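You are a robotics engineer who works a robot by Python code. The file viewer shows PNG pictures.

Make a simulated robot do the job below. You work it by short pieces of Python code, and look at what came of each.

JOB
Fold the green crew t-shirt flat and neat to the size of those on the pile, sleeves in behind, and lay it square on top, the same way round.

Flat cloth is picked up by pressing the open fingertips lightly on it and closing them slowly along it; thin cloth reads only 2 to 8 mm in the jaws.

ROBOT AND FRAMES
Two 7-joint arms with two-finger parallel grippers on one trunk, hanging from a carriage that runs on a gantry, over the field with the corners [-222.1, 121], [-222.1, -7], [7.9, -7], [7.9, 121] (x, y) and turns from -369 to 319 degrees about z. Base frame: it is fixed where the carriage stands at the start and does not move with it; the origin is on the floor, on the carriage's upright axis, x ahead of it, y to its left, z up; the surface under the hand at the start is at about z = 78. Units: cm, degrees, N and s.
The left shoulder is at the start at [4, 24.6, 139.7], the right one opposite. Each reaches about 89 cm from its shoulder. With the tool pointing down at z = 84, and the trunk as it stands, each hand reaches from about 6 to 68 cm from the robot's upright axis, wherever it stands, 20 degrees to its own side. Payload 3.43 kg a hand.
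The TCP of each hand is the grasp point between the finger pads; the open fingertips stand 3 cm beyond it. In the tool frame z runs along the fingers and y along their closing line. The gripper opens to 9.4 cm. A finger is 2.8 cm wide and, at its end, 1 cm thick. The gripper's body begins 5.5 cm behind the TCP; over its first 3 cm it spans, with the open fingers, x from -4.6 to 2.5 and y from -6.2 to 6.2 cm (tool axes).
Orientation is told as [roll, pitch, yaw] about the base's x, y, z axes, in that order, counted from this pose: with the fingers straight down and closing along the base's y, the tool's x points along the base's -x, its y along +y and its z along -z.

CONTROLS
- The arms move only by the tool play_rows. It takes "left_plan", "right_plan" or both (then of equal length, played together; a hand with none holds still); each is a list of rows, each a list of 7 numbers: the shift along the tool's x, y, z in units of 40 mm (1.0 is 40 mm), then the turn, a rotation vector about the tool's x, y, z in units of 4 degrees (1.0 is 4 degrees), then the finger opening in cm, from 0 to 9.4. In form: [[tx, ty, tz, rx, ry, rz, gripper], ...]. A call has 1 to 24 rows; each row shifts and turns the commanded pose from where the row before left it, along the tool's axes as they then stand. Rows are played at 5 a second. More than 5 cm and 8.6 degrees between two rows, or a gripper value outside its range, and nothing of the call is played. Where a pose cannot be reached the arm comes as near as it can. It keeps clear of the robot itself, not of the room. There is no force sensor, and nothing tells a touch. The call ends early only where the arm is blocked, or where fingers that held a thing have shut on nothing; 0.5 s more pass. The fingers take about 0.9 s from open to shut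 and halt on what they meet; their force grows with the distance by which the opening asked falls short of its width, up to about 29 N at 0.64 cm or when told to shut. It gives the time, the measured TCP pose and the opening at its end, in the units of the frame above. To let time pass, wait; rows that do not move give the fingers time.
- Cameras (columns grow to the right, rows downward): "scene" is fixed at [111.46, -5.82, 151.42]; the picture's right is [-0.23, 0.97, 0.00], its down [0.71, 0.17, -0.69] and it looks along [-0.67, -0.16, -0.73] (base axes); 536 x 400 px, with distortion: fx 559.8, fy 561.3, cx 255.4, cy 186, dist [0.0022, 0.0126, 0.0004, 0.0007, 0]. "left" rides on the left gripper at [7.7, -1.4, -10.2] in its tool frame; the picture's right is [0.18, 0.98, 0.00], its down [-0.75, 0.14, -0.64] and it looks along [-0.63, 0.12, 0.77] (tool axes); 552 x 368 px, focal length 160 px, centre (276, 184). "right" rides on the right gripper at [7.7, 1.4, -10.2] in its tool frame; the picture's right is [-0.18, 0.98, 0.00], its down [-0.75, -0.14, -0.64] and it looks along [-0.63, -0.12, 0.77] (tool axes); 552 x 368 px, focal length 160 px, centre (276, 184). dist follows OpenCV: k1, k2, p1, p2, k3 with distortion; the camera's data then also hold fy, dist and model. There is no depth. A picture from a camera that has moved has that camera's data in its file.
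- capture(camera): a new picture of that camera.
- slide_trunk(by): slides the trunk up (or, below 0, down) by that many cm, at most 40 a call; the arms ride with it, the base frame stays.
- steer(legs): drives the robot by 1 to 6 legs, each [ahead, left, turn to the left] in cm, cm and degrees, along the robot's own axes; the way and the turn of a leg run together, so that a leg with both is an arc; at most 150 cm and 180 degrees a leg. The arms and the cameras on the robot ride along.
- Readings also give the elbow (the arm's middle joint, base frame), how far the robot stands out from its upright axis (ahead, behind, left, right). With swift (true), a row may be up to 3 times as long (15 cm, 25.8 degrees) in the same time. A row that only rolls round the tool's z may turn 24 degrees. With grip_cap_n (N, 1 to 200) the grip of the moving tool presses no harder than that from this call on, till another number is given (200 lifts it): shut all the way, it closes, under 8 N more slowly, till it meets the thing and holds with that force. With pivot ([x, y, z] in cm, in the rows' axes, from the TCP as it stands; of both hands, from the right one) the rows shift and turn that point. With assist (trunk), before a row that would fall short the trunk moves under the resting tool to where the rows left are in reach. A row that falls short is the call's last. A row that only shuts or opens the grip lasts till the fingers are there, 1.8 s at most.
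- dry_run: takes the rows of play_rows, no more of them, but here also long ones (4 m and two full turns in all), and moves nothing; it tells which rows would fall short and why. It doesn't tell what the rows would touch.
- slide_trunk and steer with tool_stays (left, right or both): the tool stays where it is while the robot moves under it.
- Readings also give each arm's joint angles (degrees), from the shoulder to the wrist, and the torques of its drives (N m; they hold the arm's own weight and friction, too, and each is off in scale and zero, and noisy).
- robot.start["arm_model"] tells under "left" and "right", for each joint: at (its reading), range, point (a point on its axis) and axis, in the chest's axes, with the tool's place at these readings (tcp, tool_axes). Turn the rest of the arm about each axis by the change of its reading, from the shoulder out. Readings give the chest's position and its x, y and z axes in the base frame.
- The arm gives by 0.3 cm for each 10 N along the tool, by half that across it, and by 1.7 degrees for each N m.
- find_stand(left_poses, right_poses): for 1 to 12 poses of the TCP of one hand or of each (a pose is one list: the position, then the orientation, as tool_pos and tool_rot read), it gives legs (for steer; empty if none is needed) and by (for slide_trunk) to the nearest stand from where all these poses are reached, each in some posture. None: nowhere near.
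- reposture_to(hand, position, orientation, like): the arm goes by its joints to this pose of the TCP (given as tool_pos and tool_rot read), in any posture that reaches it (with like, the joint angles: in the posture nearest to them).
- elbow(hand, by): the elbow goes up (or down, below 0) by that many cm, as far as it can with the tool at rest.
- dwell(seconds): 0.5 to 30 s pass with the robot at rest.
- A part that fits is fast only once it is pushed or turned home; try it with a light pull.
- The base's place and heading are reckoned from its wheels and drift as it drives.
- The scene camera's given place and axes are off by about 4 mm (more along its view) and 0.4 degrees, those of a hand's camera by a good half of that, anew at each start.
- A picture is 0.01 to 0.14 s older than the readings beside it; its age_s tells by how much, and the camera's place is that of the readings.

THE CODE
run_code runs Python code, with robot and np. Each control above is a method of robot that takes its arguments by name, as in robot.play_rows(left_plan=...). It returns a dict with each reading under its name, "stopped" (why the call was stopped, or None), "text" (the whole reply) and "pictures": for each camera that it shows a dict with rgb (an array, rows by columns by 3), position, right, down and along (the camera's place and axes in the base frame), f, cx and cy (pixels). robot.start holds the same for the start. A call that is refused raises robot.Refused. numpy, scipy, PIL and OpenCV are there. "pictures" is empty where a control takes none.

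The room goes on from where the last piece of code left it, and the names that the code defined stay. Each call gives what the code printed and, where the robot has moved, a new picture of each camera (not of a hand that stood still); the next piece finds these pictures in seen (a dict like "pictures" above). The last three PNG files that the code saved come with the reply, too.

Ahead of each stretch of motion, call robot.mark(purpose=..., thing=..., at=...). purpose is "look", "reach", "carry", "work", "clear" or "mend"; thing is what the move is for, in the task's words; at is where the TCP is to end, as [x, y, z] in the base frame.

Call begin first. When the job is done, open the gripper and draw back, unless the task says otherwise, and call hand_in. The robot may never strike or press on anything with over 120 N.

Request:
begin()

```text
The code runs in /workdir/runs/start0.
time_s: 0.0
left_tool_pos: [46.3, 2.1, 102.16]
left_tool_rot: [0.0, 0.0, 0.1]
left_grip_width: 9.4
left_joint angles: [16.8, -8.6, -27.0, 96.3, 0.5, -115.2, 27.8]
left_joint torques: [13.35, -6.06, -0.21, 9.33, 0.15, -0.05, -0.05]
left_elbow: [16.3, 18.2, 108.6]
right_tool_pos: [43.46, -45.12, 107.65]
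right_tool_rot: [-0.1, -0.1, 0.2]
right_grip_width: 9.4
right_joint angles: [108.7, 69.4, -123.9, 101.6, -72.8, 3.0, 120.5]
right_joint torques: [14.29, -3.76, 8.81, -1.27, -0.15, -0.06, 0.09]
right_elbow: [18.1, -55.4, 142.6]
trunk travel left (down, up): [-55.0, 23.1]
robot x, y, heading: [0.12, 0.29, -0.2]
stands out: [52.0, 9.0, 31.0, 63.0]
chest position: [-0.0, 0.0, 139.69]
chest axes: [[1.0, 0.0, 0.0], [0.0, 1.0, 0.0], [0.0, 0.0, 1.0]]
at 0 s; pictures: scene, right, left
```

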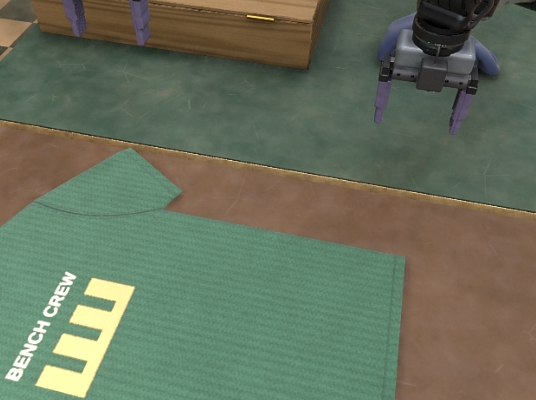

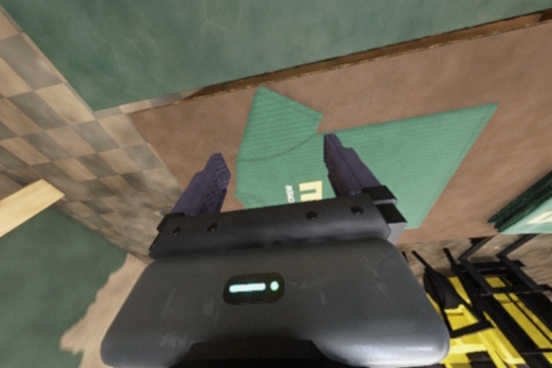

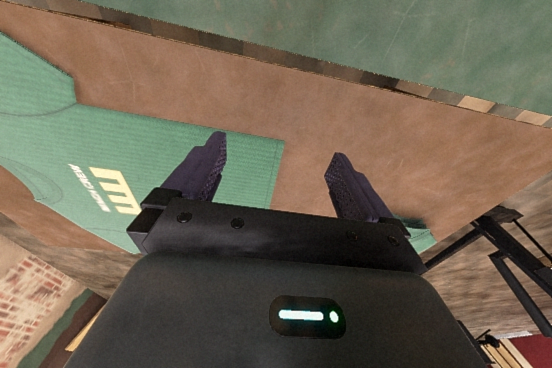

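```python
import numpy as np, cv2, json
from PIL import Image
s=robot.start
for k,v in s.items():
    if k not in('pictures','arm_model','text'): print(k,v)
print(s['arm_model'])
for c,p in s['pictures'].items():
    print(c,{k:(v if k!='rgb' else v.shape) for k,v in p.items()})
    Image.fromarray(p['rgb']).resize((p['rgb'].shape[1]*3,p['rgb'].shape[0]*3),Image.LANCZOS).save(f'{c}0.png')
```

```text
stopped None
time_s 0.0
left_tool_pos [46.3, 2.1, 102.16]
left_tool_rot [0.0, 0.0, 0.1]
left_grip_width 9.4
left_joint angles [16.8, -8.6, -27.0, 96.3, 0.5, -115.2, 27.8]
left_joint torques [13.35, -6.06, -0.21, 9.33, 0.15, -0.05, -0.05]
left_elbow [16.3, 18.2, 108.6]
right_tool_pos [43.46, -45.12, 107.65]
right_tool_rot [-0.1, -0.1, 0.2]
right_grip_width 9.4
right_joint angles [108.7, 69.4, -123.9, 101.6, -72.8, 3.0, 120.5]
right_joint torques [14.29, -3.76, 8.81, -1.27, -0.15, -0.06, 0.09]
right_elbow [18.1, -55.4, 142.6]
trunk travel left (down, up) [-55.0, 23.1]
robot x, y, heading [0.12, 0.29, -0.2]
stands out [52.0, 9.0, 31.0, 63.0]
chest position [-0.0, 0.0, 139.69]
chest axes [[1.0, 0.0, 0.0], [0.0, 1.0, 0.0], [0.0, 0.0, 1.0]]
{'left': {'at': [16.85, -8.57, -27.0, 96.32, 0.54, -115.16, 27.81], 'range': [[-66.0, 170.0], [-23.0, 147.0], [-147.0, 147.0], [2.0, 144.0], [-84.0, 84.0], [-115.0, 115.0], [-172.0, 172.0]], 'point': [[4.0, 17.32, 0.0], [4.0, 24.62, 0.0], [6.91, 23.1, -9.62], [16.31, 18.17, -31.05], [40.04, 5.38, -21.85], [46.3, 2.09, -18.53], [46.3, 2.09, -24.03]], 'axis': [[0.0, -1.0, 0.0], [0.9571, 0.0, 0.2898], [-0.2866, 0.149, 0.9464], [-0.4729, -0.8811, -0.0045], [-0.3765, 0.1975, 0.9051], [-0.4655, -0.8851, -0.0005], [-0.0003, -0.0004, 1.0]], 'slides': [False, False, False, False, False, False, False], 'tcp': [46.3, 2.1, -37.53], 'tool_axes': [[-1.0, -0.0013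, -0.0003], [-0.0013, 1.0, 0.0004], [0.0003, 0.0004, -1.0]]}, 'right': {'at': [108.71, 69.43, -123.85, 101.56, -72.8, 3.0, 120.47], 'range': [[-66.0, 170.0], [-23.0, 147.0], [-147.0, 147.0], [2.0, 144.0], [-84.0, 84.0], [-115.0, 115.0], [-172.0, 172.0]], 'point': [[4.0, -17.32, 0.0], [4.0, -24.62, 0.0], [7.38, -34.13, 1.15], [18.14, -55.43, 2.95], [43.22, -44.71, -5.23], [43.44, -45.08, -13.04], [43.44, -45.09, -18.54]], 'axis': [[0.0, -1.0, 0.0], [0.3207, 0.0, -0.9472], [0.3328, -0.9363, 0.1127], [0.2276, 0.1957, 0.9539], [0.5094, -0.8588, 0.0546], [0.8601, 0.5101, 0.0], [0.0012, -0.002, -1.0]], 'slides': [False, False, False, False, False, False, False], 'tcp': [43.46, -45.12, -32.04], 'tool_axes': [[-1.0, -0.0035, -0.0012], [-0.0035, 1.0, -0.002], [0.0012, -0.002, -1.0]]}}
scene {'position': array([111.46,  -5.82, 151.42]), 'right': array([-0.2339,  0.9723,  0.    ]), 'down': array([ 0.7059,  0.1698, -0.6877]), 'along': array([-0.6686, -0.1609, -0.726 ]), 'f': 559.8, 'cx': 255.4, 'cy': 186.0, 'fy': 561.3, 'dist': array([0.0022, 0.0126, 0.0004, 0.0007, 0.    ]), 'model': 'radial', 'age_s': 0.076, 'rgb': (400, 536, 3)}
right {'position': array([ 35.78, -43.76, 117.72]), 'right': array([ 0.1806,  0.9835, -0.0041]), 'down': array([ 0.7539, -0.1358,  0.6428]), 'along': array([ 0.6317, -0.1192, -0.766 ]), 'f': 160.2, 'cx': 276.0, 'cy': 184.0, 'age_s': 0.027, 'rgb': (368, 552, 3)}
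left {'position': array([ 38.64,   0.67, 112.35]), 'right': array([-0.1855,  0.9827, -0.0017]), 'down': array([0.7538, 0.1434, 0.6412]), 'along': array([ 0.6303,  0.1176, -0.7674]), 'f': 160.2, 'cx': 276.0, 'cy': 184.0, 'age_s': 0.048, 'rgb': (368, 552, 3)}
at 0 s; pictures: scene0.png, right0.png, left0.png
```

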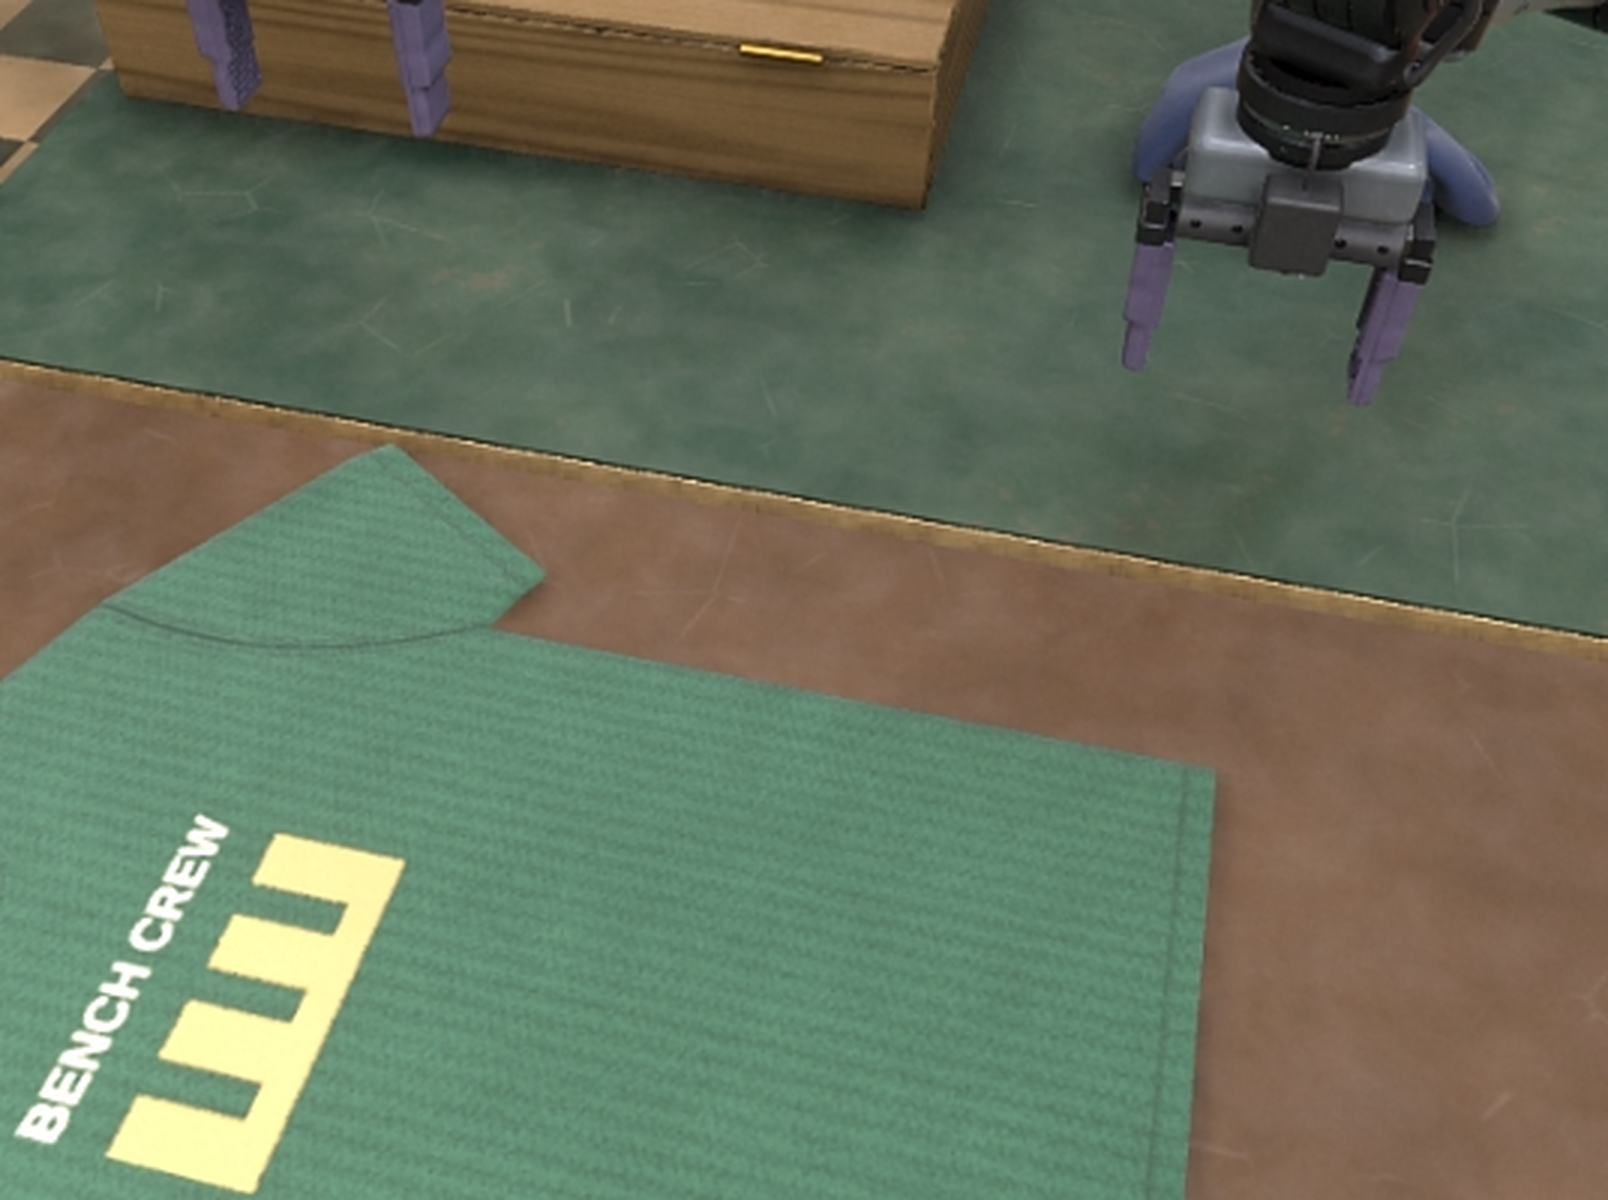

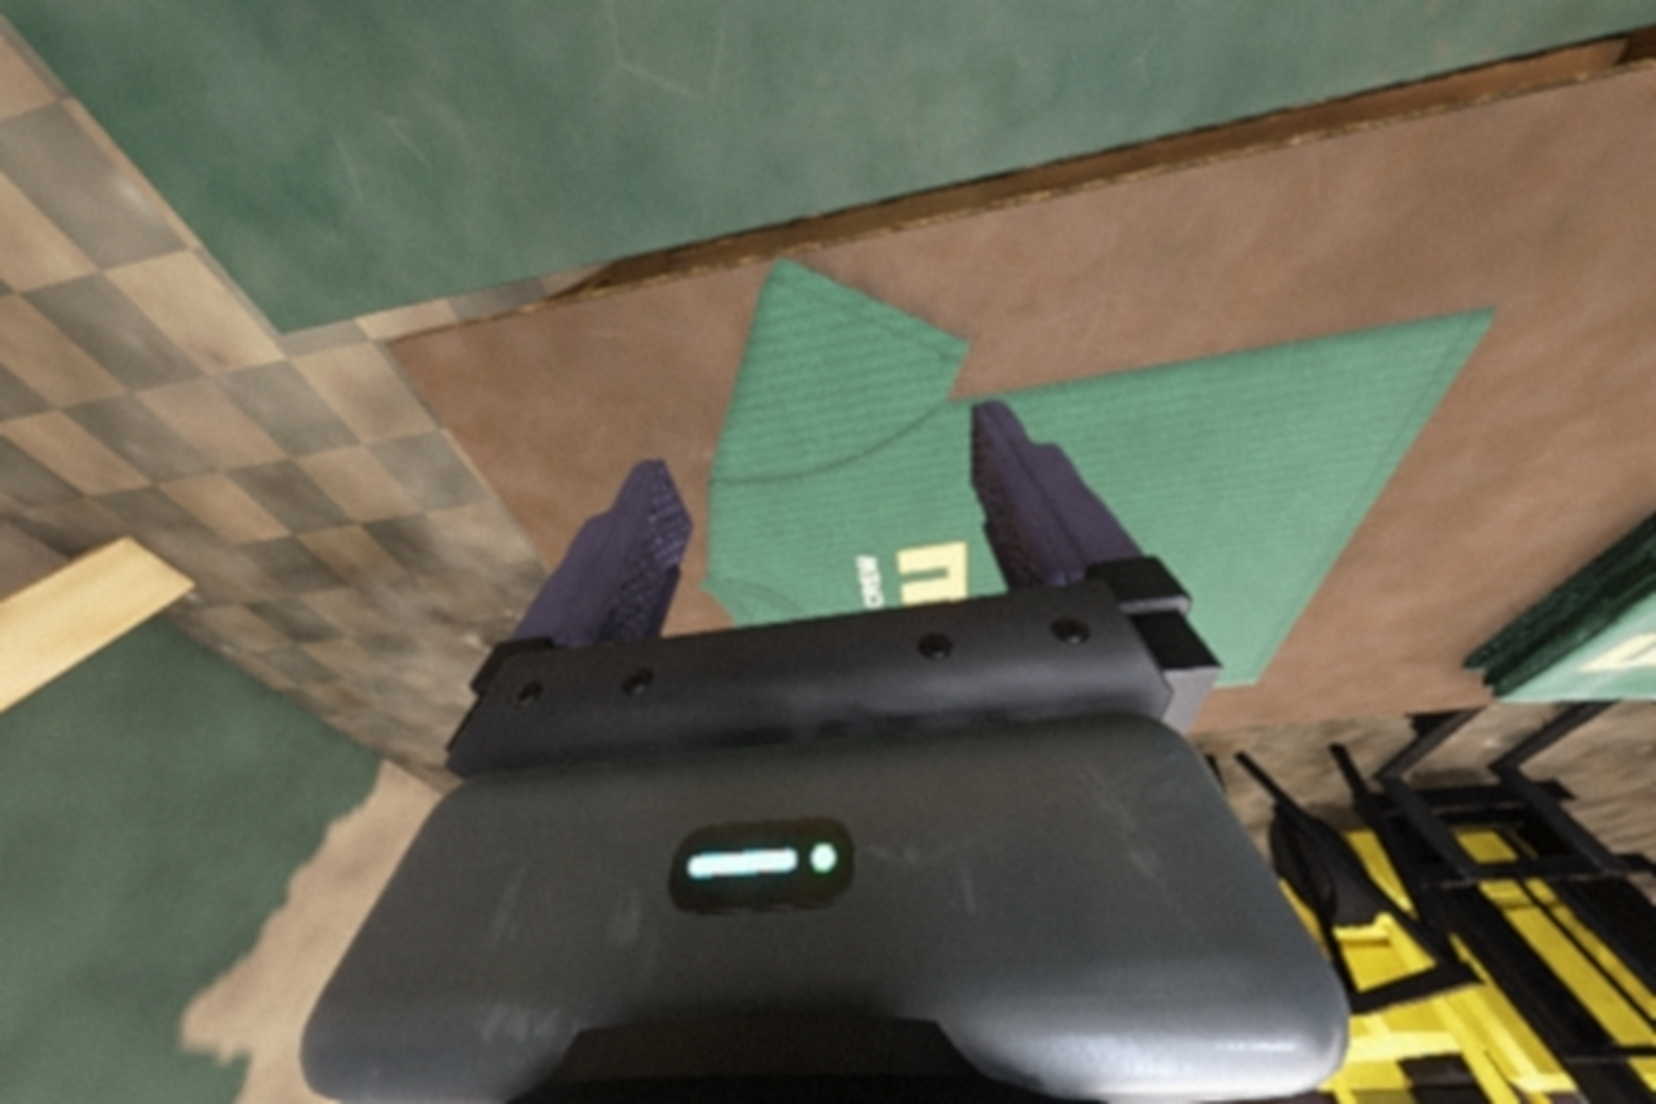

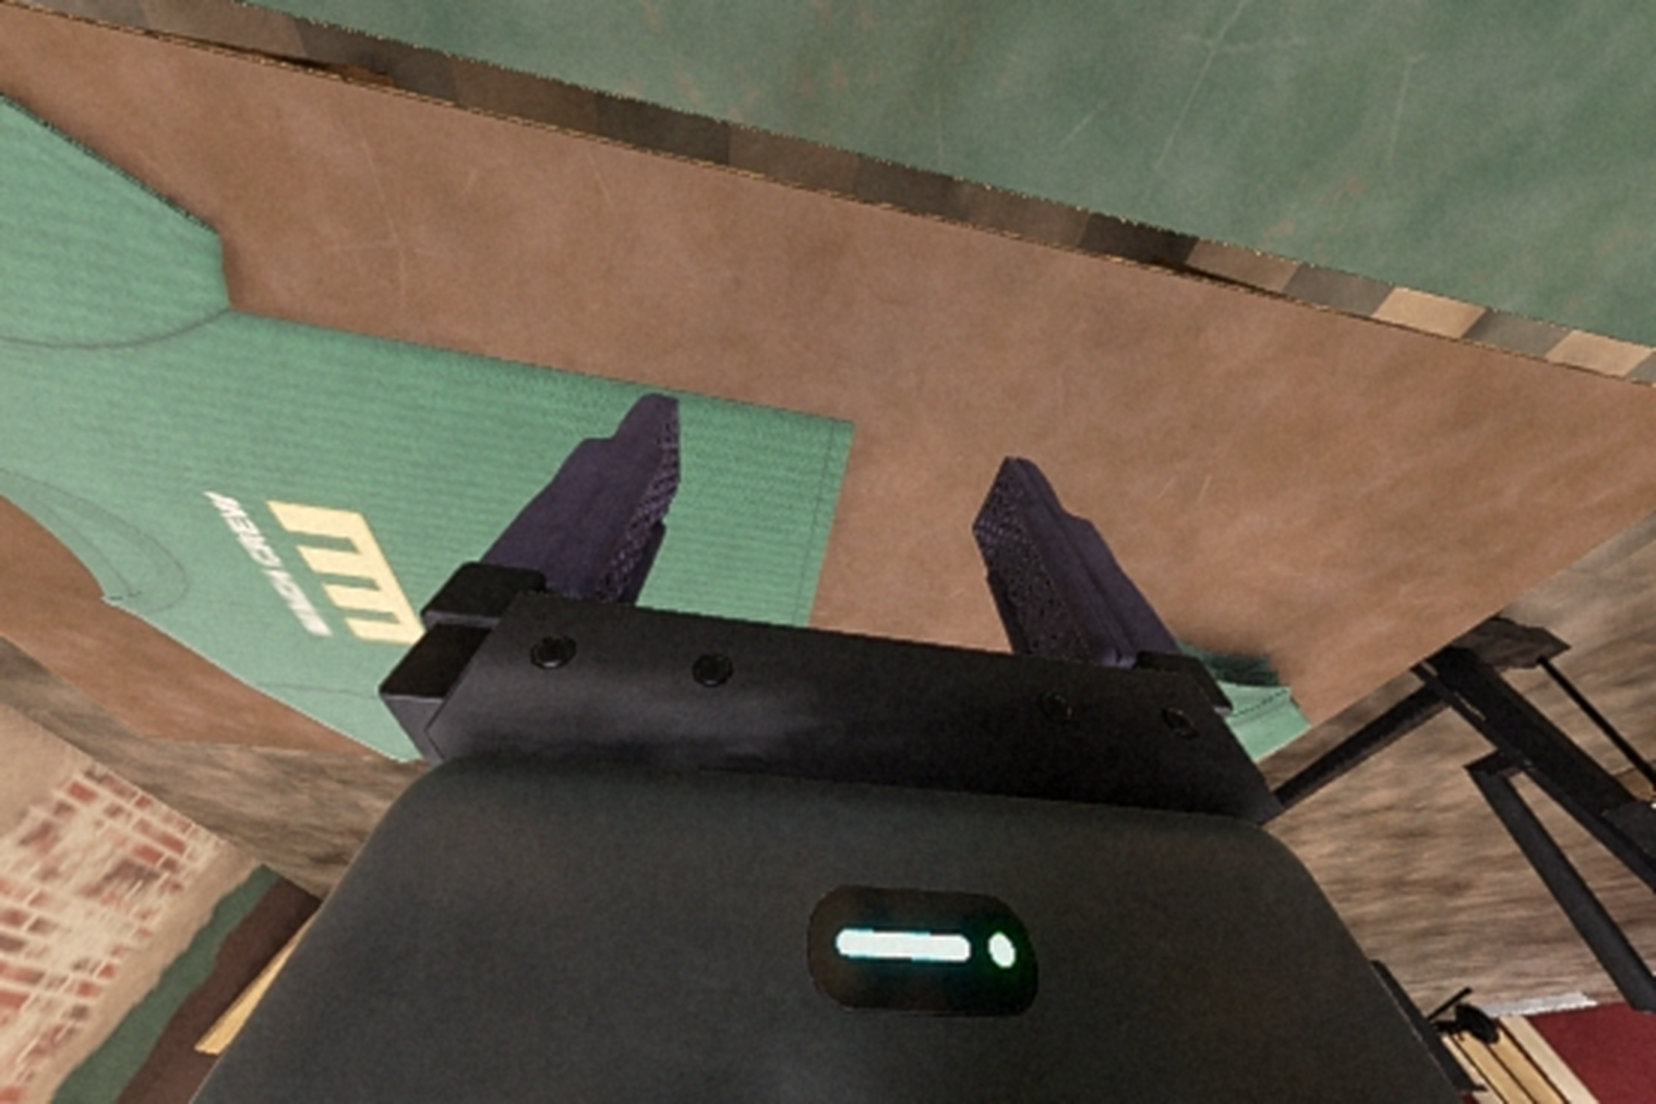

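```python
def ray(p,u,v):
    if 'dist' in p:
        K=np.array([[p['f'],0,p['cx']],[0,p['fy'],p['cy']],[0,0,1]])
        x,y=cv2.undistortPoints(np.array([[[u,v]]],float),K,np.array(p['dist']))[0,0]
    else: x,y=(u-p['cx'])/p['f'],(v-p['cy'])/p['f']
    d=np.array(p['along'])+x*np.array(p['right'])+y*np.array(p['down'])
    return np.array(p['position'],float),d/np.linalg.norm(d)
def onz(p,u,v,z):
    o,d=ray(p,u,v); return o+d*(z-o[2])/d[2]
def tri(obs):
    A=np.zeros((3,3));b=np.zeros(3);R=[]
    for p,u,v in obs:
        o,d=ray(p,u,v);M=np.eye(3)-np.outer(d,d);A+=M;b+=M@o;R.append((o,M))
    X=np.linalg.solve(A,b);return X,[round(float(np.linalg.norm(M@(X-o))),2) for o,M in R]
def proj(p,X):
    X=np.asarray(X,float);D=X-np.array(p['position'])
    z=D@np.array(p['along']);x=D@np.array(p['right'])/z;y=D@np.array(p['down'])/z
    if 'dist' in p:
        k1,k2,p1,p2,k3=p['dist'];r2=x*x+y*y;k=1+k1*r2+k2*r2*r2+k3*r2**3
        x,y=x*k+2*p1*x*y+p2*(r2+2*x*x),y*k+p1*(r2+2*y*y)+2*p2*x*y
    u=p['f']*x+p['cx'];v=p.get('fy',p['f'])*y+p['cy']
    u=np.where(z>0,u,-1e4);v=np.where(z>0,v,-1e4)
    return u,v
def ortho(p,z,xr=(20,130),yr=(-90,80),s=8,grid=10,name=None):
    # image up = +x, image left = +y
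    xs=xr[1]-(np.arange(int((xr[1]-xr[0])*s))+.5)/s; ys=yr[1]-(np.arange(int((yr[1]-yr[0])*s))+.5)/s
    Y,X=np.meshgrid(ys,xs);P=np.stack([X,Y,np.full_like(X,z)],-1)
    u,v=proj(p,P)
    im=cv2.remap(p['rgb'],u.astype('f4'),v.astype('f4'),cv2.INTER_CUBIC)
    im=np.ascontiguousarray(im)
    if grid:
        ov=im.copy()
        for x in range(int(np.ceil(xr[0]/grid))*grid,int(xr[1])+1,grid):
            r=int(round((xr[1]-x)*s));cv2.line(ov,(0,r),(im.shape[1],r),(255,255,255),1)
        for y in range(int(np.ceil(yr[0]/grid))*grid,int(yr[1])+1,grid):
            c=int(round((yr[1]-y)*s));cv2.line(ov,(c,0),(c,im.shape[0]),(255,255,255),1)
        im=cv2.addWeighted(im,.7,ov,.3,0)
        for x in range(int(np.ceil(xr[0]/grid))*grid,int(xr[1])+1,grid):
            r=int(round((xr[1]-x)*s));cv2.putText(im,str(x),(2,r-2),0,.45,(255,255,0),1)
        for y in range(int(np.ceil(yr[0]/grid))*grid,int(yr[1])+1,grid):
            c=int(round((yr[1]-y)*s));cv2.putText(im,str(y),(c+2,12),0,.45,(255,255,0),1)
    if name: Image.fromarray(im).save(name)
    return im
P0=robot.start['pictures'];S,Rr,L=P0['scene'],P0['right'],P0['left']
f=lambda a:(a+.5)/3-.5
for n,o in dict(hem=[(S,1216,769),(Rr,1494,309),(L,853,423)],pit=[(S,493,627),(Rr,950,402),(L,231,309)],sl=[(S,545,575),(Rr,968,343),(L,220,235)],tip=[(S,390,443),(Rr,780,255)],logo=[(S,405,860),(Rr,965,542),(L,360,511)],logo2=[(S,277,832),(Rr,896,549),(L,268,501)]).items():
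    print(n,tri([(p,f(u),f(v)) for p,u,v in o]))
for c in P0: ortho(P0[c],78,name=f'o_{c}.png')
```

```text
hem (array([53.81062312,  4.92991489, 77.78799294]), [0.55, 0.74, 0.45])
pit (array([ 53.49644015, -36.36982591,  78.33444226]), [0.42, 0.47, 0.24])
sl (array([ 48.9895865 , -34.78401983,  78.23519374]), [0.52, 0.53, 0.35])
tip (array([ 40.50612191, -47.9528717 ,  78.90213361]), [0.34, 0.34])
logo (array([ 69.40883964, -35.17677536,  78.23116447]), [0.33, 0.38, 0.41])
logo2 (array([ 69.38455463, -42.3326063 ,  78.23047717]), [0.36, 0.51, 0.6])
at 0 s; pictures: o_scene.png, o_right.png, o_left.png
```

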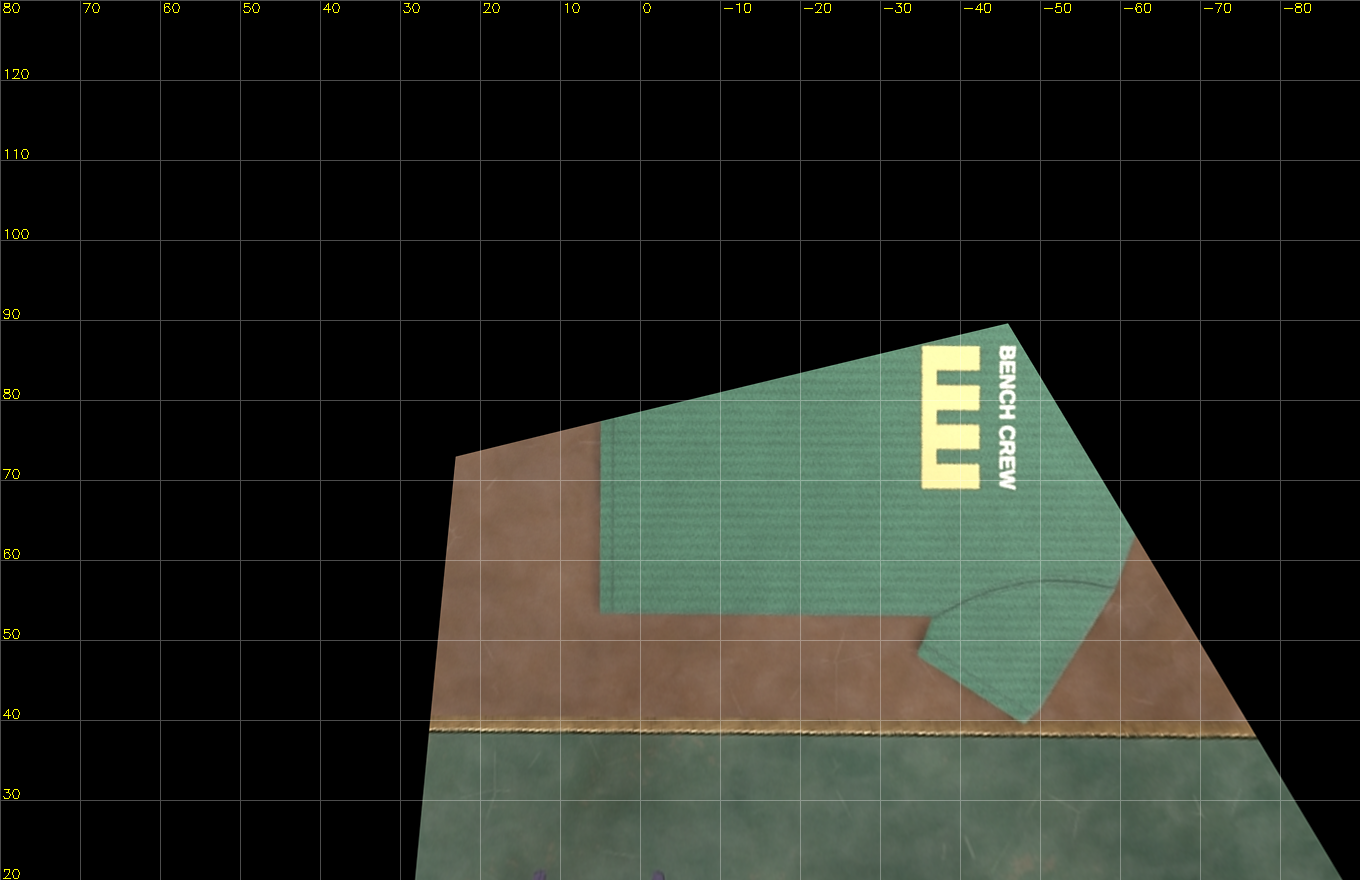

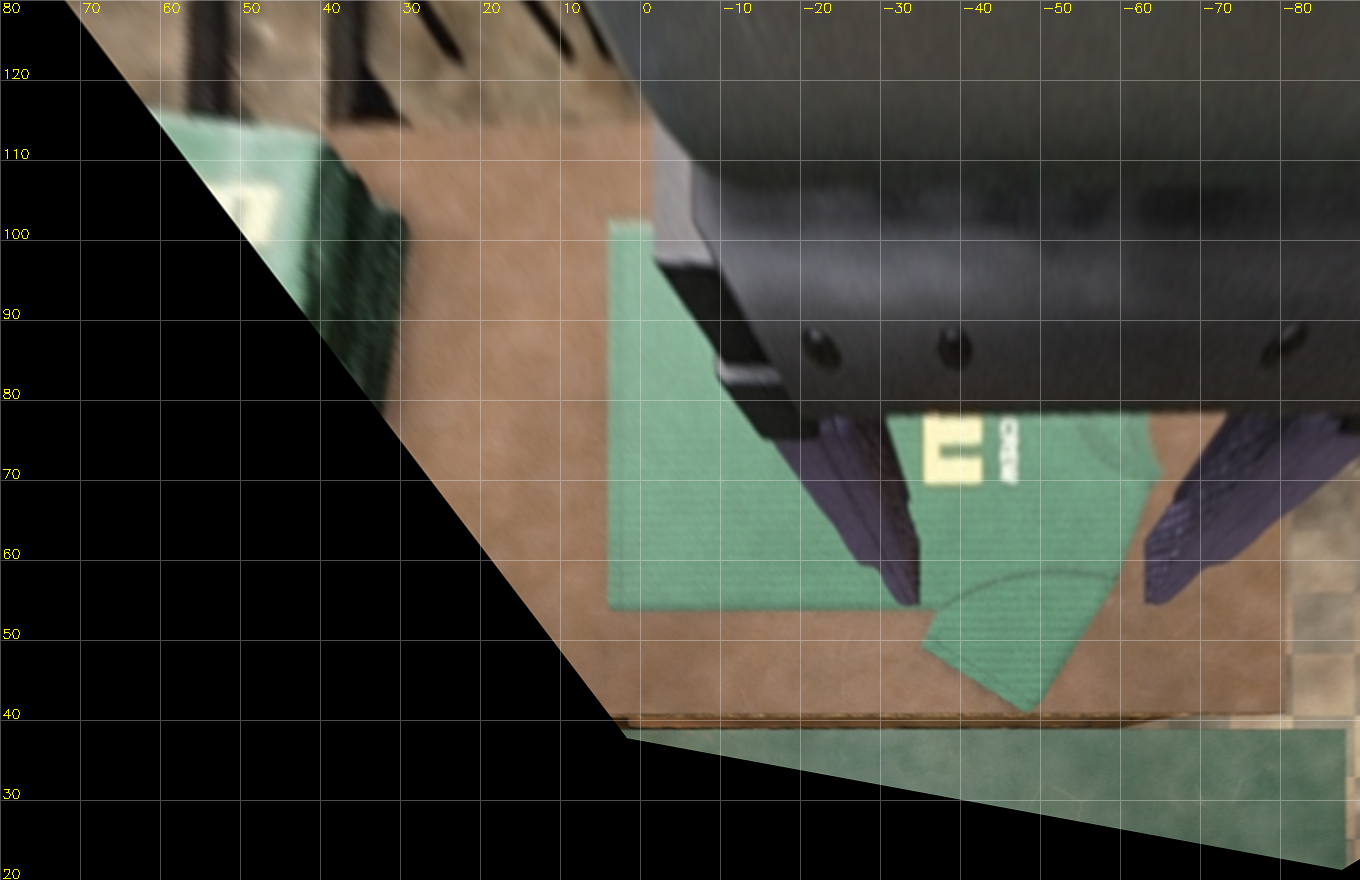

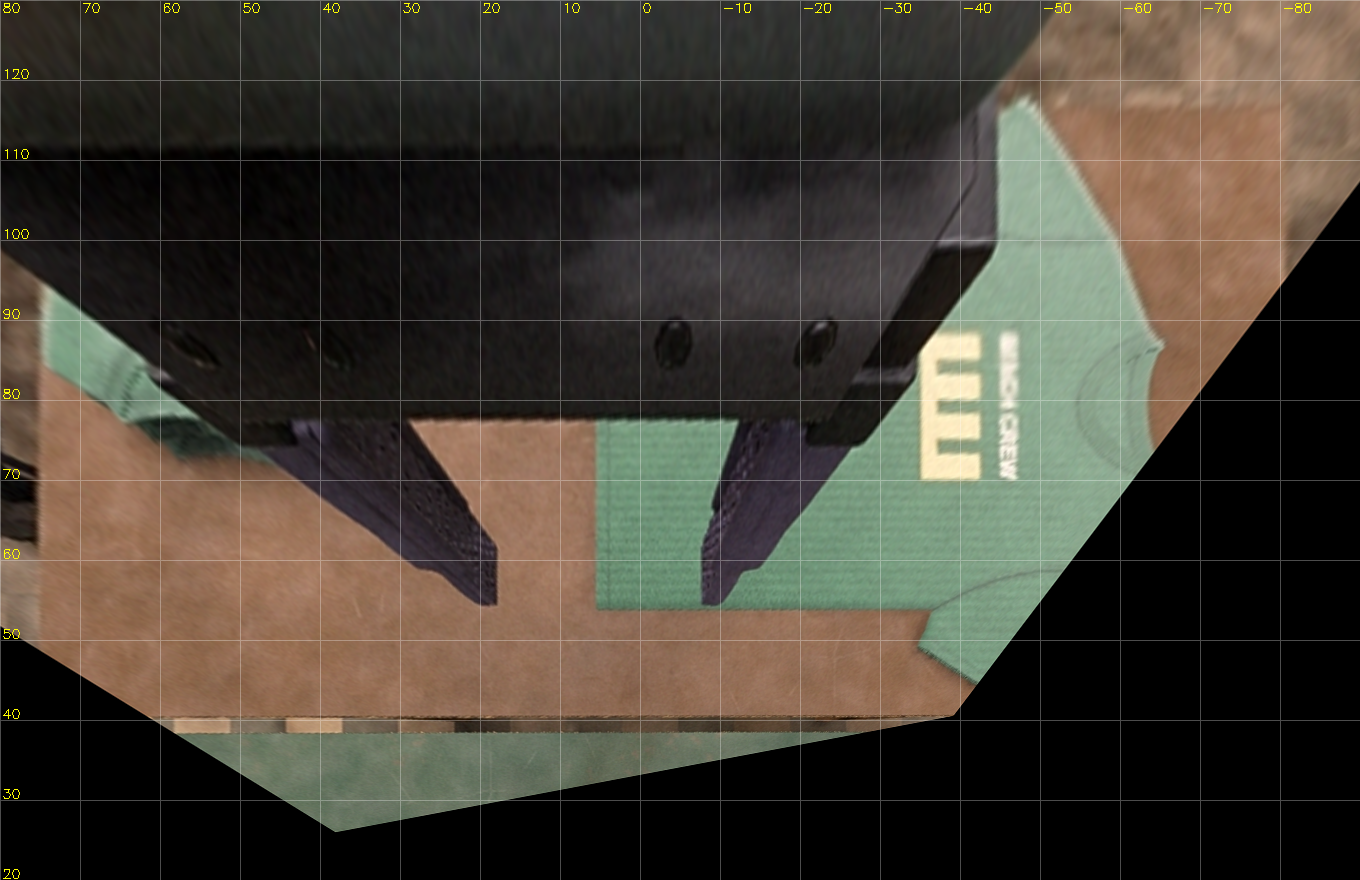

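```python
from scipy.spatial.transform import Rotation as Rot, Slerp
from scipy.optimize import least_squares
R0=np.diag([-1.,1,-1])
def Rm(rpy): return Rot.from_euler('xyz',rpy,degrees=True).as_matrix()@R0
def rpy(R): return Rot.from_matrix(R@R0).as_euler('xyz',degrees=True)
AM=robot.start['arm_model']
def fk(h,q,full=False):
    m=AM[h];R=np.eye(3);t=np.zeros(3);pts=[]
    for i in range(7):
        p=np.array(m['point'][i]);a=np.array(m['axis'][i]);a=a/np.linalg.norm(a)
        pts.append(R@p+t)
        Ri=Rot.from_rotvec(a*np.radians(q[i]-m['at'][i])).as_matrix()
        t=R@(p-Ri@p)+t;R=R@Ri
    P=R@np.array(m['tcp'])+t;Q=R@np.array(m['tool_axes']).T
    return (P,Q,np.array(pts)) if full else (P,Q)
for h in('left','right'):
    P,Q,pts=fk(h,[0]*7,True);print(h,np.round(pts,1).tolist(),np.round(P,1),np.round(Q,2).tolist())
for n,(u,v) in dict(boxL=(42,32),boxR=(308,69),boxRback=(329,0),blueR=(497,74),blueL=(380,58),gcorner=(36,23)).items(): print(n,onz(S,u,v,78).round(1))
b=onz(S,308,69,78)
for z in (84,86,88,90,92): print(z,proj(S,[b[0],b[1],z]))
ortho(S,78,xr=(-20,95),yr=(-110,40),name='o_scene.png')
print(robot.find_stand(left_poses=[[63.5,3,81,0,0,90]],right_poses=[[63.5,-59,81,0,0,90]]))
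print([a for a in dir(robot) if not a.startswith('_')])
```

```text
left [[4.0, 17.3, 0.0], [4.0, 24.6, 0.0], [4.0, 24.6, -10.2], [7.1, 24.6, -33.9], [4.0, 24.6, -62.2], [4.0, 24.6, -70.0], [4.0, 24.6, -75.5]] [  4.   24.6 -89. ] [[-1.0, -0.0, -0.0], [-0.0, 1.0, -0.0], [0.0, -0.0, -1.0]]
right [[4.0, -17.3, 0.0], [4.0, -24.6, 0.0], [4.0, -24.6, -10.2], [7.1, -24.6, -33.9], [4.0, -24.6, -62.2], [4.0, -24.6, -70.0], [4.0, -24.6, -75.5]] [  4.  -24.6 -89. ] [[-1.0, 0.0, -0.0], [0.0, 1.0, 0.0], [0.0, 0.0, -1.0]]
boxL [  5.8 -84.8  78. ]
boxR [  5.9 -19.   78. ]
boxRback [-26.1 -19.   78. ]
blueR [-2.  22.1 78. ]
blueL [-2.2 -3.7 78. ]
gcorner [  2.4 -88.3  78. ]
84 (array(309.8659253), array(45.74972661))
86 (array(310.52771749), array(37.63009816))
88 (array(311.2060873), array(29.31109601))
90 (array(311.90168871), array(20.78514757))
92 (array(312.61521349), array(12.04427161))
{'stopped': None, 'text': 'legs: [[7.87, -6.72, 0.0]]\nby: -30.0', 'legs': [[7.87, -6.72, 0.0]], 'by': -30.0, 'pictures': {}}
['Refused', 'start']
at 0 s; pictures: scene, o_scene.png
```

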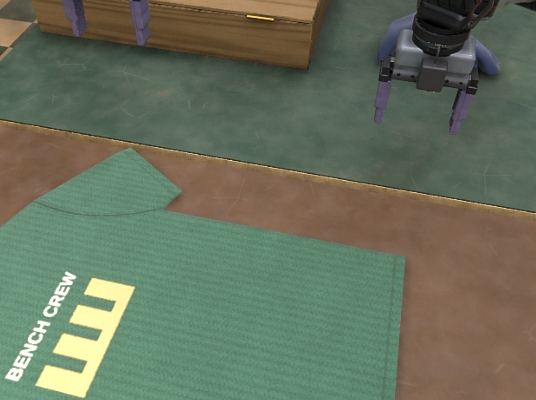

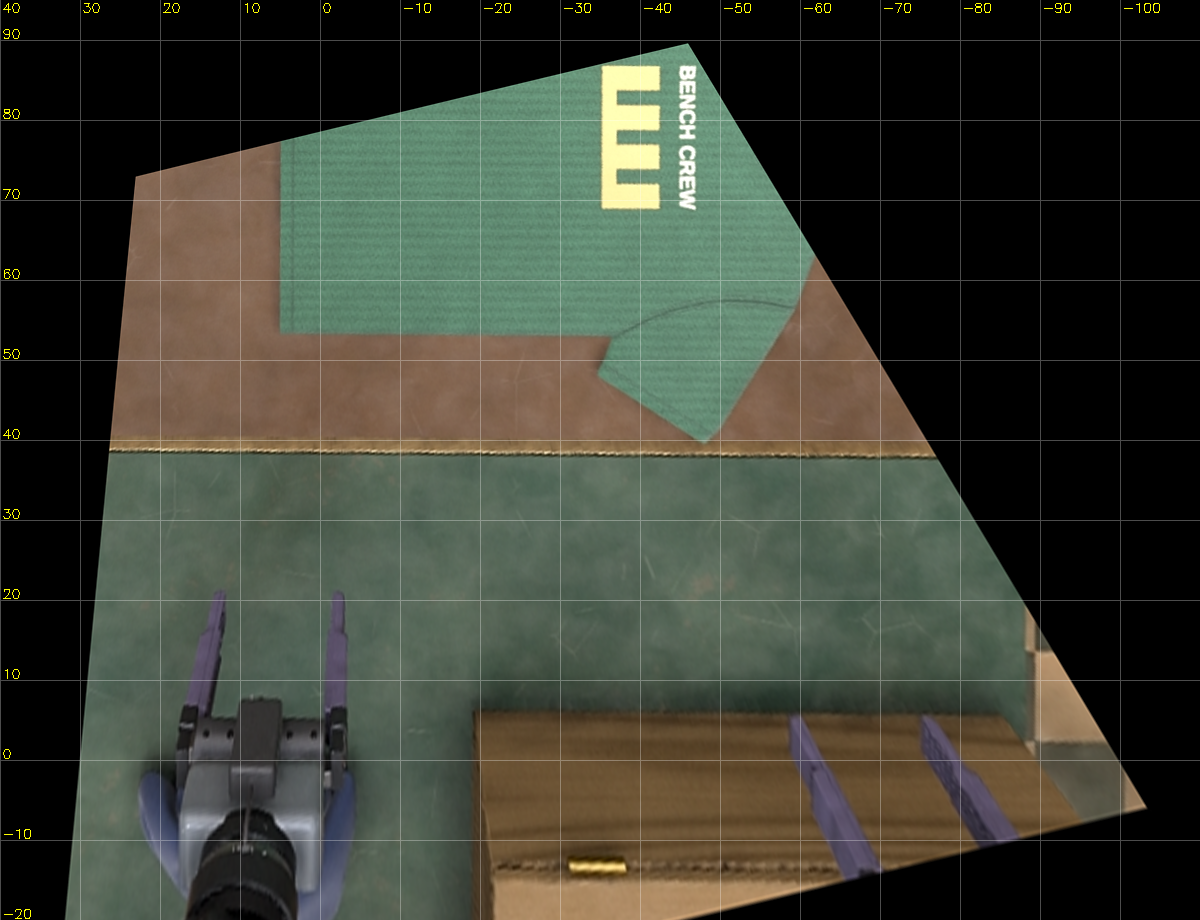

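```python
from scipy.interpolate import PchipInterpolator
ST=dict(robot.start)
def upd(r):
    global ST
    for k,v in r.items():
        if k not in('pictures',): ST[k]=v
    return r
def show():
    for k in('time_s','stopped','left_tool_pos','left_tool_rot','left_grip_width','left_joint angles','left_elbow','right_tool_pos','right_tool_rot','right_grip_width','right_joint angles','right_elbow','robot x, y, heading','chest position'): print(k,ST.get(k))
GR={'left':9.4,'right':9.4}
def cur(h): return np.array(ST[h+'_tool_pos'],float),Rm(ST[h+'_tool_rot'])
def traj(W,v=4.0,w=7.5,ease=2.5,n=None,start=None):
    """W: {hand:[(pos,rpy|R|None,grip|None),...]} equal lengths -> {hand:[(p,R,g)...]} incl. start"""
    K={}
    for h,wl in W.items():
        p,R=cur(h) if start is None else start[h][:2]; g=GR[h] if start is None else start[h][2]
        k=[(p,R,g)]
        for a in wl:
            p=np.array(a[0],float) if a[0] is not None else p
            if len(a)>1 and a[1] is not None: R=np.array(a[1]) if np.ndim(a[1])==2 else Rm(a[1])
            if len(a)>2 and a[2] is not None: g=a[2]
            k.append((p,R,g))
        K[h]=k
    m=len(next(iter(K.values())))
    d=[max(max(np.linalg.norm(k[i+1][0]-k[i][0])/v,np.degrees(Rot.from_matrix(k[i][1].T@k[i+1][1]).magnitude())/w,1e-2) for k in K.values()) for i in range(m-1)]
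    t=np.r_[0,np.cumsum(d)];T=t[-1]
    N=n or int(np.ceil(T+ease*.8))
    while True:
        sp=np.minimum(1,np.minimum(np.arange(N)+1,N-np.arange(N))/(ease+1e-9)) if ease>0 else np.ones(N)
        s=np.r_[0,np.cumsum(sp)]/sp.sum()*T; s=np.clip(s,0,T)
        out={};ok=True
        for h,k in K.items():
            PP=np.array([a[0] for a in k])
            P=PchipInterpolator(t,PP)(s)
            RR=Slerp(t,Rot.from_matrix([a[1] for a in k]))(s).as_matrix()
            G=np.interp(s,t,[a[2] for a in k])
            out[h]=list(zip(P,RR,G))
            if np.linalg.norm(np.diff(P,axis=0),axis=1).max()>4.95 or max(np.degrees(Rot.from_matrix(RR[i].T@RR[i+1]).magnitude()) for i in range(N))>8.5: ok=False
        if ok: return out
        N+=1
def rows(tr):
    o=[]
    for (p,R,g),(p2,R2,g2) in zip(tr[:-1],tr[1:]):
        o.append([float(x) for x in [*(R.T@(p2-p)/4),*(np.degrees(Rot.from_matrix(R.T@R2).as_rotvec())/4),min(9.4,max(0,g2))]])
    return o
def dry(T):
    rw={h+'_plan':rows(t) for h,t in T.items()};N=len(next(iter(rw.values())))
    if N>24:
        idx=np.unique(np.round(np.linspace(0,N,25)).astype(int));rw={h+'_plan':rows([t[i] for i in idx]) for h,t in T.items()}
    r=robot.dry_run(**rw);print(N,'rows; dry:',r['text']);return r
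def play(T,**kw):
    rw={h+'_plan':rows(t) for h,t in T.items()};N=len(next(iter(rw.values())))
    nc=int(np.ceil(N/24));cuts=np.round(np.linspace(0,N,nc+1)).astype(int)
    for a,b in zip(cuts[:-1],cuts[1:]):
        r=upd(robot.play_rows(**{k:v[a:b] for k,v in rw.items()},**kw))
        if r['stopped']: print('STOPPED',r['stopped'],r['text']);break
    for h,t in T.items():
        GR[h]=t[-1][2]; print(h,'err',np.round(cur(h)[0]-t[-1][0],2),'rot',round(np.degrees(Rot.from_matrix(cur(h)[1].T@t[-1][1]).magnitude()),1),'grip',ST[h+'_grip_width'])
    return r
def ik(h,p,R,base,q0=None,wq=0.002):
    bx,by,hd,cz=base;Rb=Rot.from_euler('z',hd,degrees=True).as_matrix()
    pc=Rb.T@(np.array(p,float)-[bx,by,cz]);Rc=Rb.T@R
    rg=np.array(AM[h]['range']);q0=np.clip(np.array(q0 if q0 is not None else ST[h+'_joint angles'],float),rg[:,0]+1.01,rg[:,1]-1.01)
    def res(q):
        P,Q=fk(h,q);return np.r_[P-pc,np.degrees(Rot.from_matrix(Q.T@Rc).as_rotvec())*.3,wq*(q-q0)]
    s=least_squares(res,q0,bounds=(rg[:,0]+1,rg[:,1]-1));e=res(s.x)
    el=Rb@fk(h,s.x,True)[2][3]+[bx,by,cz]
    return s.x.round(0),round(np.linalg.norm(e[:3]),2),round(np.linalg.norm(e[3:6])/.3,1),el.round(0)
B=(7.6,-6.5,0,139.7)
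print(ik('left',[69,44,114],Rm([0,-24,0]),B))
print(ik('right',[63,-56,104],Rm([0,0,90]),B))
for cz in(130,125,120):
    B=(7.6,-6.5,0,cz)
    print(cz,ik('left',[63.5,3,81],Rm([0,0,-90]),B),ik('right',[63.5,-59,81],Rm([0,0,90]),B))
```

```text
(array([  40.,    8.,   35.,   82.,  -15., -101.,  -21.]), np.float64(0.0), np.float64(0.0), array([ 35.,  25., 116.]))
(array([ 106.,   44., -146.,   68.,  -51.,   27.,   27.]), np.float64(0.0), np.float64(0.0), array([ 37., -53., 144.]))
130 (array([ 30.,  -6.,  -8.,  61., -43., -92., -37.]), np.float64(0.0), np.float64(0.0), array([ 31.,  14., 102.])) (array([  83.,   36., -146.,   43.,  -36.,   34.,   28.]), np.float64(0.0), np.float64(0.0), array([ 39., -50., 124.]))
125 (array([  28.,  -10.,   -3.,   70.,  -41., -102.,  -42.]), np.float64(0.0), np.float64(0.0), array([30., 12., 97.])) (array([  91.,   40., -146.,   52.,  -42.,   31.,   26.]), np.float64(0.0), np.float64(0.0), array([ 39., -52., 123.]))
120 (array([  28.,  -14.,   -0.,   77.,  -37., -110.,  -48.]), np.float64(0.0), np.float64(0.0), array([30., 10., 93.])) (array([  99.,   43., -146.,   58.,  -48.,   30.,   24.]), np.float64(0.0), np.float64(0.0), array([ 38., -53., 122.]))
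at 0 s; pictures: none, as the robot has not moved
```

```python
robot.mark(purpose='reach',thing='green crew t-shirt',at=[51,-52,107.6])
r=upd(robot.steer(legs=[[7.5,-6.6,0]]));show()
Pa=dict(left=robot.capture(camera='left')['pictures']['left'],right=robot.capture(camera='right')['pictures']['right'])
T=traj({'left':[([69,42,114],[0,-24,0],None)],'right':[([62,-57,106],[0,0,90],None)]})
r=dry(T)
```

```text
time_s 1.6
stopped None
left_tool_pos [53.7, -4.52, 102.15]
left_tool_rot [0.0, 0.0, 0.1]
left_grip_width 9.4
left_joint angles [16.8, -8.6, -27.0, 96.3, 0.5, -115.2, 27.8]
left_elbow [23.7, 11.5, 108.6]
right_tool_pos [50.85, -51.73, 107.63]
right_tool_rot [-0.1, -0.1, 0.2]
right_grip_width 9.4
right_joint angles [108.7, 69.4, -123.9, 101.6, -72.8, 3.0, 120.5]
right_elbow [25.6, -62.1, 142.6]
robot x, y, heading [7.4, -6.64, 0.1]
chest position [7.4, -6.62, 139.69]
15 rows; dry: left hand would fall short: row 2, 3, 4, 5, 6, 7, 8, 9, 10, 11, 12, 13, 14 (row 2: the arm would meet the robot's body; short by 1.8 cm and 1.0 degrees; another posture of the arm reaches the last pose; with assist the robot looks for a place from which the rows are in reach)
at 2 s; pictures: scene, right, left
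```

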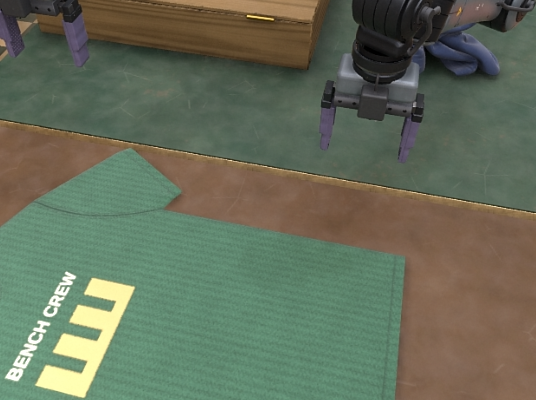

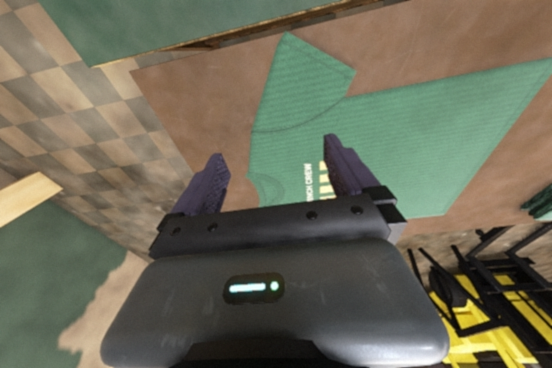

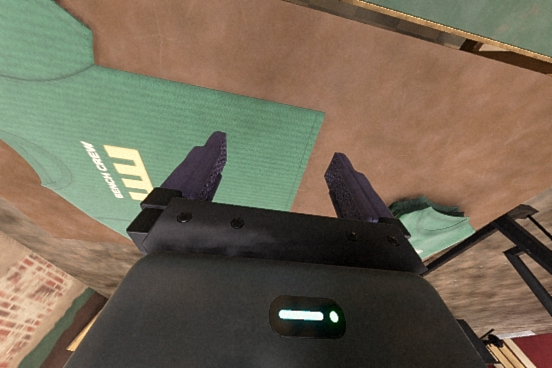

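```python
B=(7.4,-6.62,0,139.7)
for q0 in([90,50,-110,70,-60,-20,-100],[70,40,-80,70,-60,-50,-60],[100,50,-130,70,-50,10,-120]):
    print(ik('left',[69,42,114],Rm([0,-24,0]),B,q0))
    print('   ',ik('left',[63.5,3,81],Rm([0,0,-90]),(7.4,-6.62,0,125),q0),ik('left',[63.5,3,81],Rm([0,0,90]),(7.4,-6.62,0,125),q0))
P,Q=fk('left',[108.7,69.4,-123.9,101.6,-72.8,3.0,120.5]);print(P,rpy(Q))
P,Q=fk('left',[108.7,69.4,-123.9,101.6,-72.8,3.0,-120.5]);print(P,rpy(Q))
T=traj({'left':[([64,0,105],[0,-12,0],None),([69,42,114],[0,-24,0],None)]})
r=dry(T)
Image.fromarray(Pa['left']['rgb'][170:280,370:500]).resize((130*8,110*8),Image.BICUBIC).save('c.png')
```

```text
(array([ 118.,   36., -146.,   99.,  -62.,  -28., -171.]), np.float64(6.34), np.float64(47.6), array([ 38.,  37., 151.]))
    (array([ 68.,  12., -80.,  55., -81., -21.,  40.]), np.float64(0.0), np.float64(0.0), array([ 43.,  22., 113.])) (array([  82.,   11., -112.,   62.,  -66.,    3., -126.]), np.float64(0.0), np.float64(0.0), array([ 45.,  21., 119.]))
(array([ 58.,  54., -37.,  70., -82., -28.,  89.]), np.float64(0.0), np.float64(0.0), array([ 31.,  44., 131.]))
    (array([ 65.,  11., -74.,  54., -83., -26.,  37.]), np.float64(0.0), np.float64(0.0), array([ 42.,  22., 112.])) (array([  72.,   12.,  -91.,   57.,  -77.,  -12., -136.]), np.float64(0.0), np.float64(0.0), array([ 44.,  22., 115.]))
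(array([ 118.,   36., -146.,   99.,  -62.,  -28., -171.]), np.float64(6.34), np.float64(47.6), array([ 38.,  37., 151.]))
    (array([ 74.,  12., -95.,  58., -75.,  -8.,  46.]), np.float64(0.0), np.float64(0.0), array([ 44.,  22., 116.])) (array([  89.,    8., -126.,   66.,  -56.,   13., -117.]), np.float64(0.0), np.float64(0.0), array([ 45.,  20., 122.]))
[ 43.43303698  45.09623544 -32.06755046] [ 0.12749991 -0.00510556 -0.22625446]
[ 43.43497274  45.08585283 -32.06757337] [-6.62751297e-02 -1.09006792e-01  1.18773814e+02]
17 rows; dry: left hand would fall short: row 10, 13, 14, 15, 16, 17 (row 10: the arm would meet the robot's body; short by 3.4 cm and 1.0 degrees; another posture of the arm reaches the last pose; with assist the robot looks for a place from which the rows are in reach)
at 2 s; pictures: scene, c.png
```

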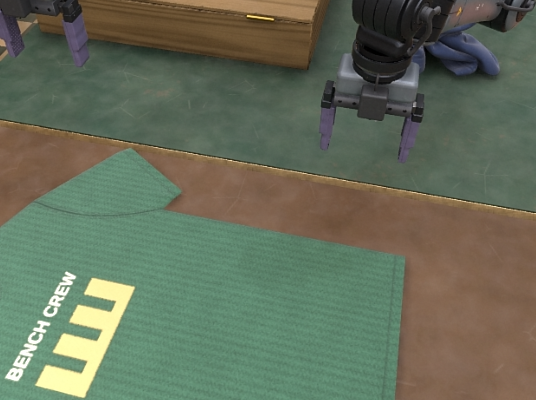

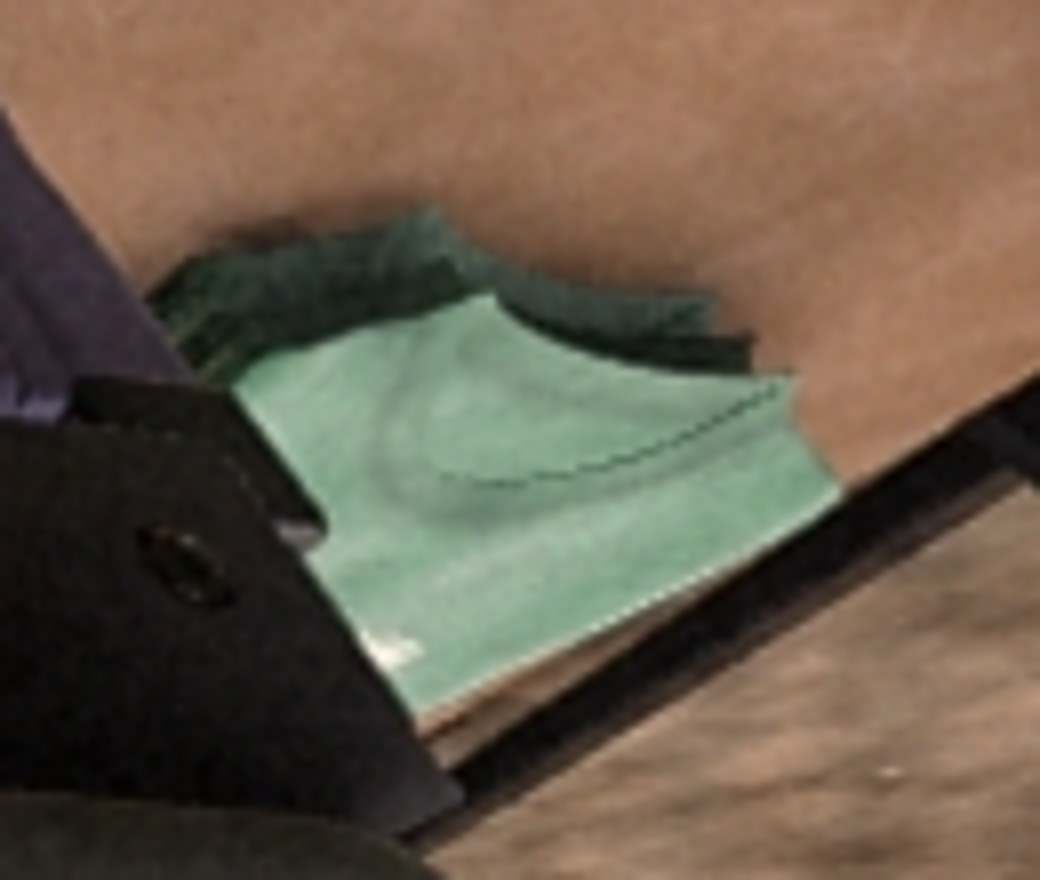

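```python
B=(7.4,-6.62,0,139.7)
q=ik('left',[69,42,114],Rm([0,-24,0]),B,[90,50,-110,70,-60,0,120]);print(q)
robot.mark(purpose='look',thing='pile of folded shirts',at=[69,42,114])
r=upd(robot.reposture_to(hand='left',position=[69,42,114],orientation=[0,-24,0],like=[float(x) for x in q[0]]));show()
Pb=robot.capture(camera='left')['pictures']['left']
Image.fromarray(Pb['rgb']).resize((552*3,368*3),Image.LANCZOS).save('c.png')
```

```text
(array([ 100.,   61., -108.,   77.,  -59.,   -0.,  107.]), np.float64(0.0), np.float64(0.0), array([ 30.,  46., 142.]))
time_s 5.1
stopped None
left_tool_pos [68.95, 42.0, 113.99]
left_tool_rot [-0.1, -23.9, 0.1]
left_grip_width 9.4
left_joint angles [98.2, 61.7, -104.5, 77.3, -60.7, -1.2, 106.4]
left_elbow [30.1, 46.4, 141.3]
right_tool_pos [50.89, -51.78, 107.66]
right_tool_rot [-0.1, -0.1, 0.2]
right_grip_width 9.4
right_joint angles [109.1, 69.5, -123.8, 101.7, -73.3, 3.2, 120.5]
right_elbow [25.5, -62.1, 142.4]
robot x, y, heading [7.43, -6.66, 0.1]
chest position [7.45, -6.67, 139.39]
at 5 s; pictures: scene, left, c.png
```

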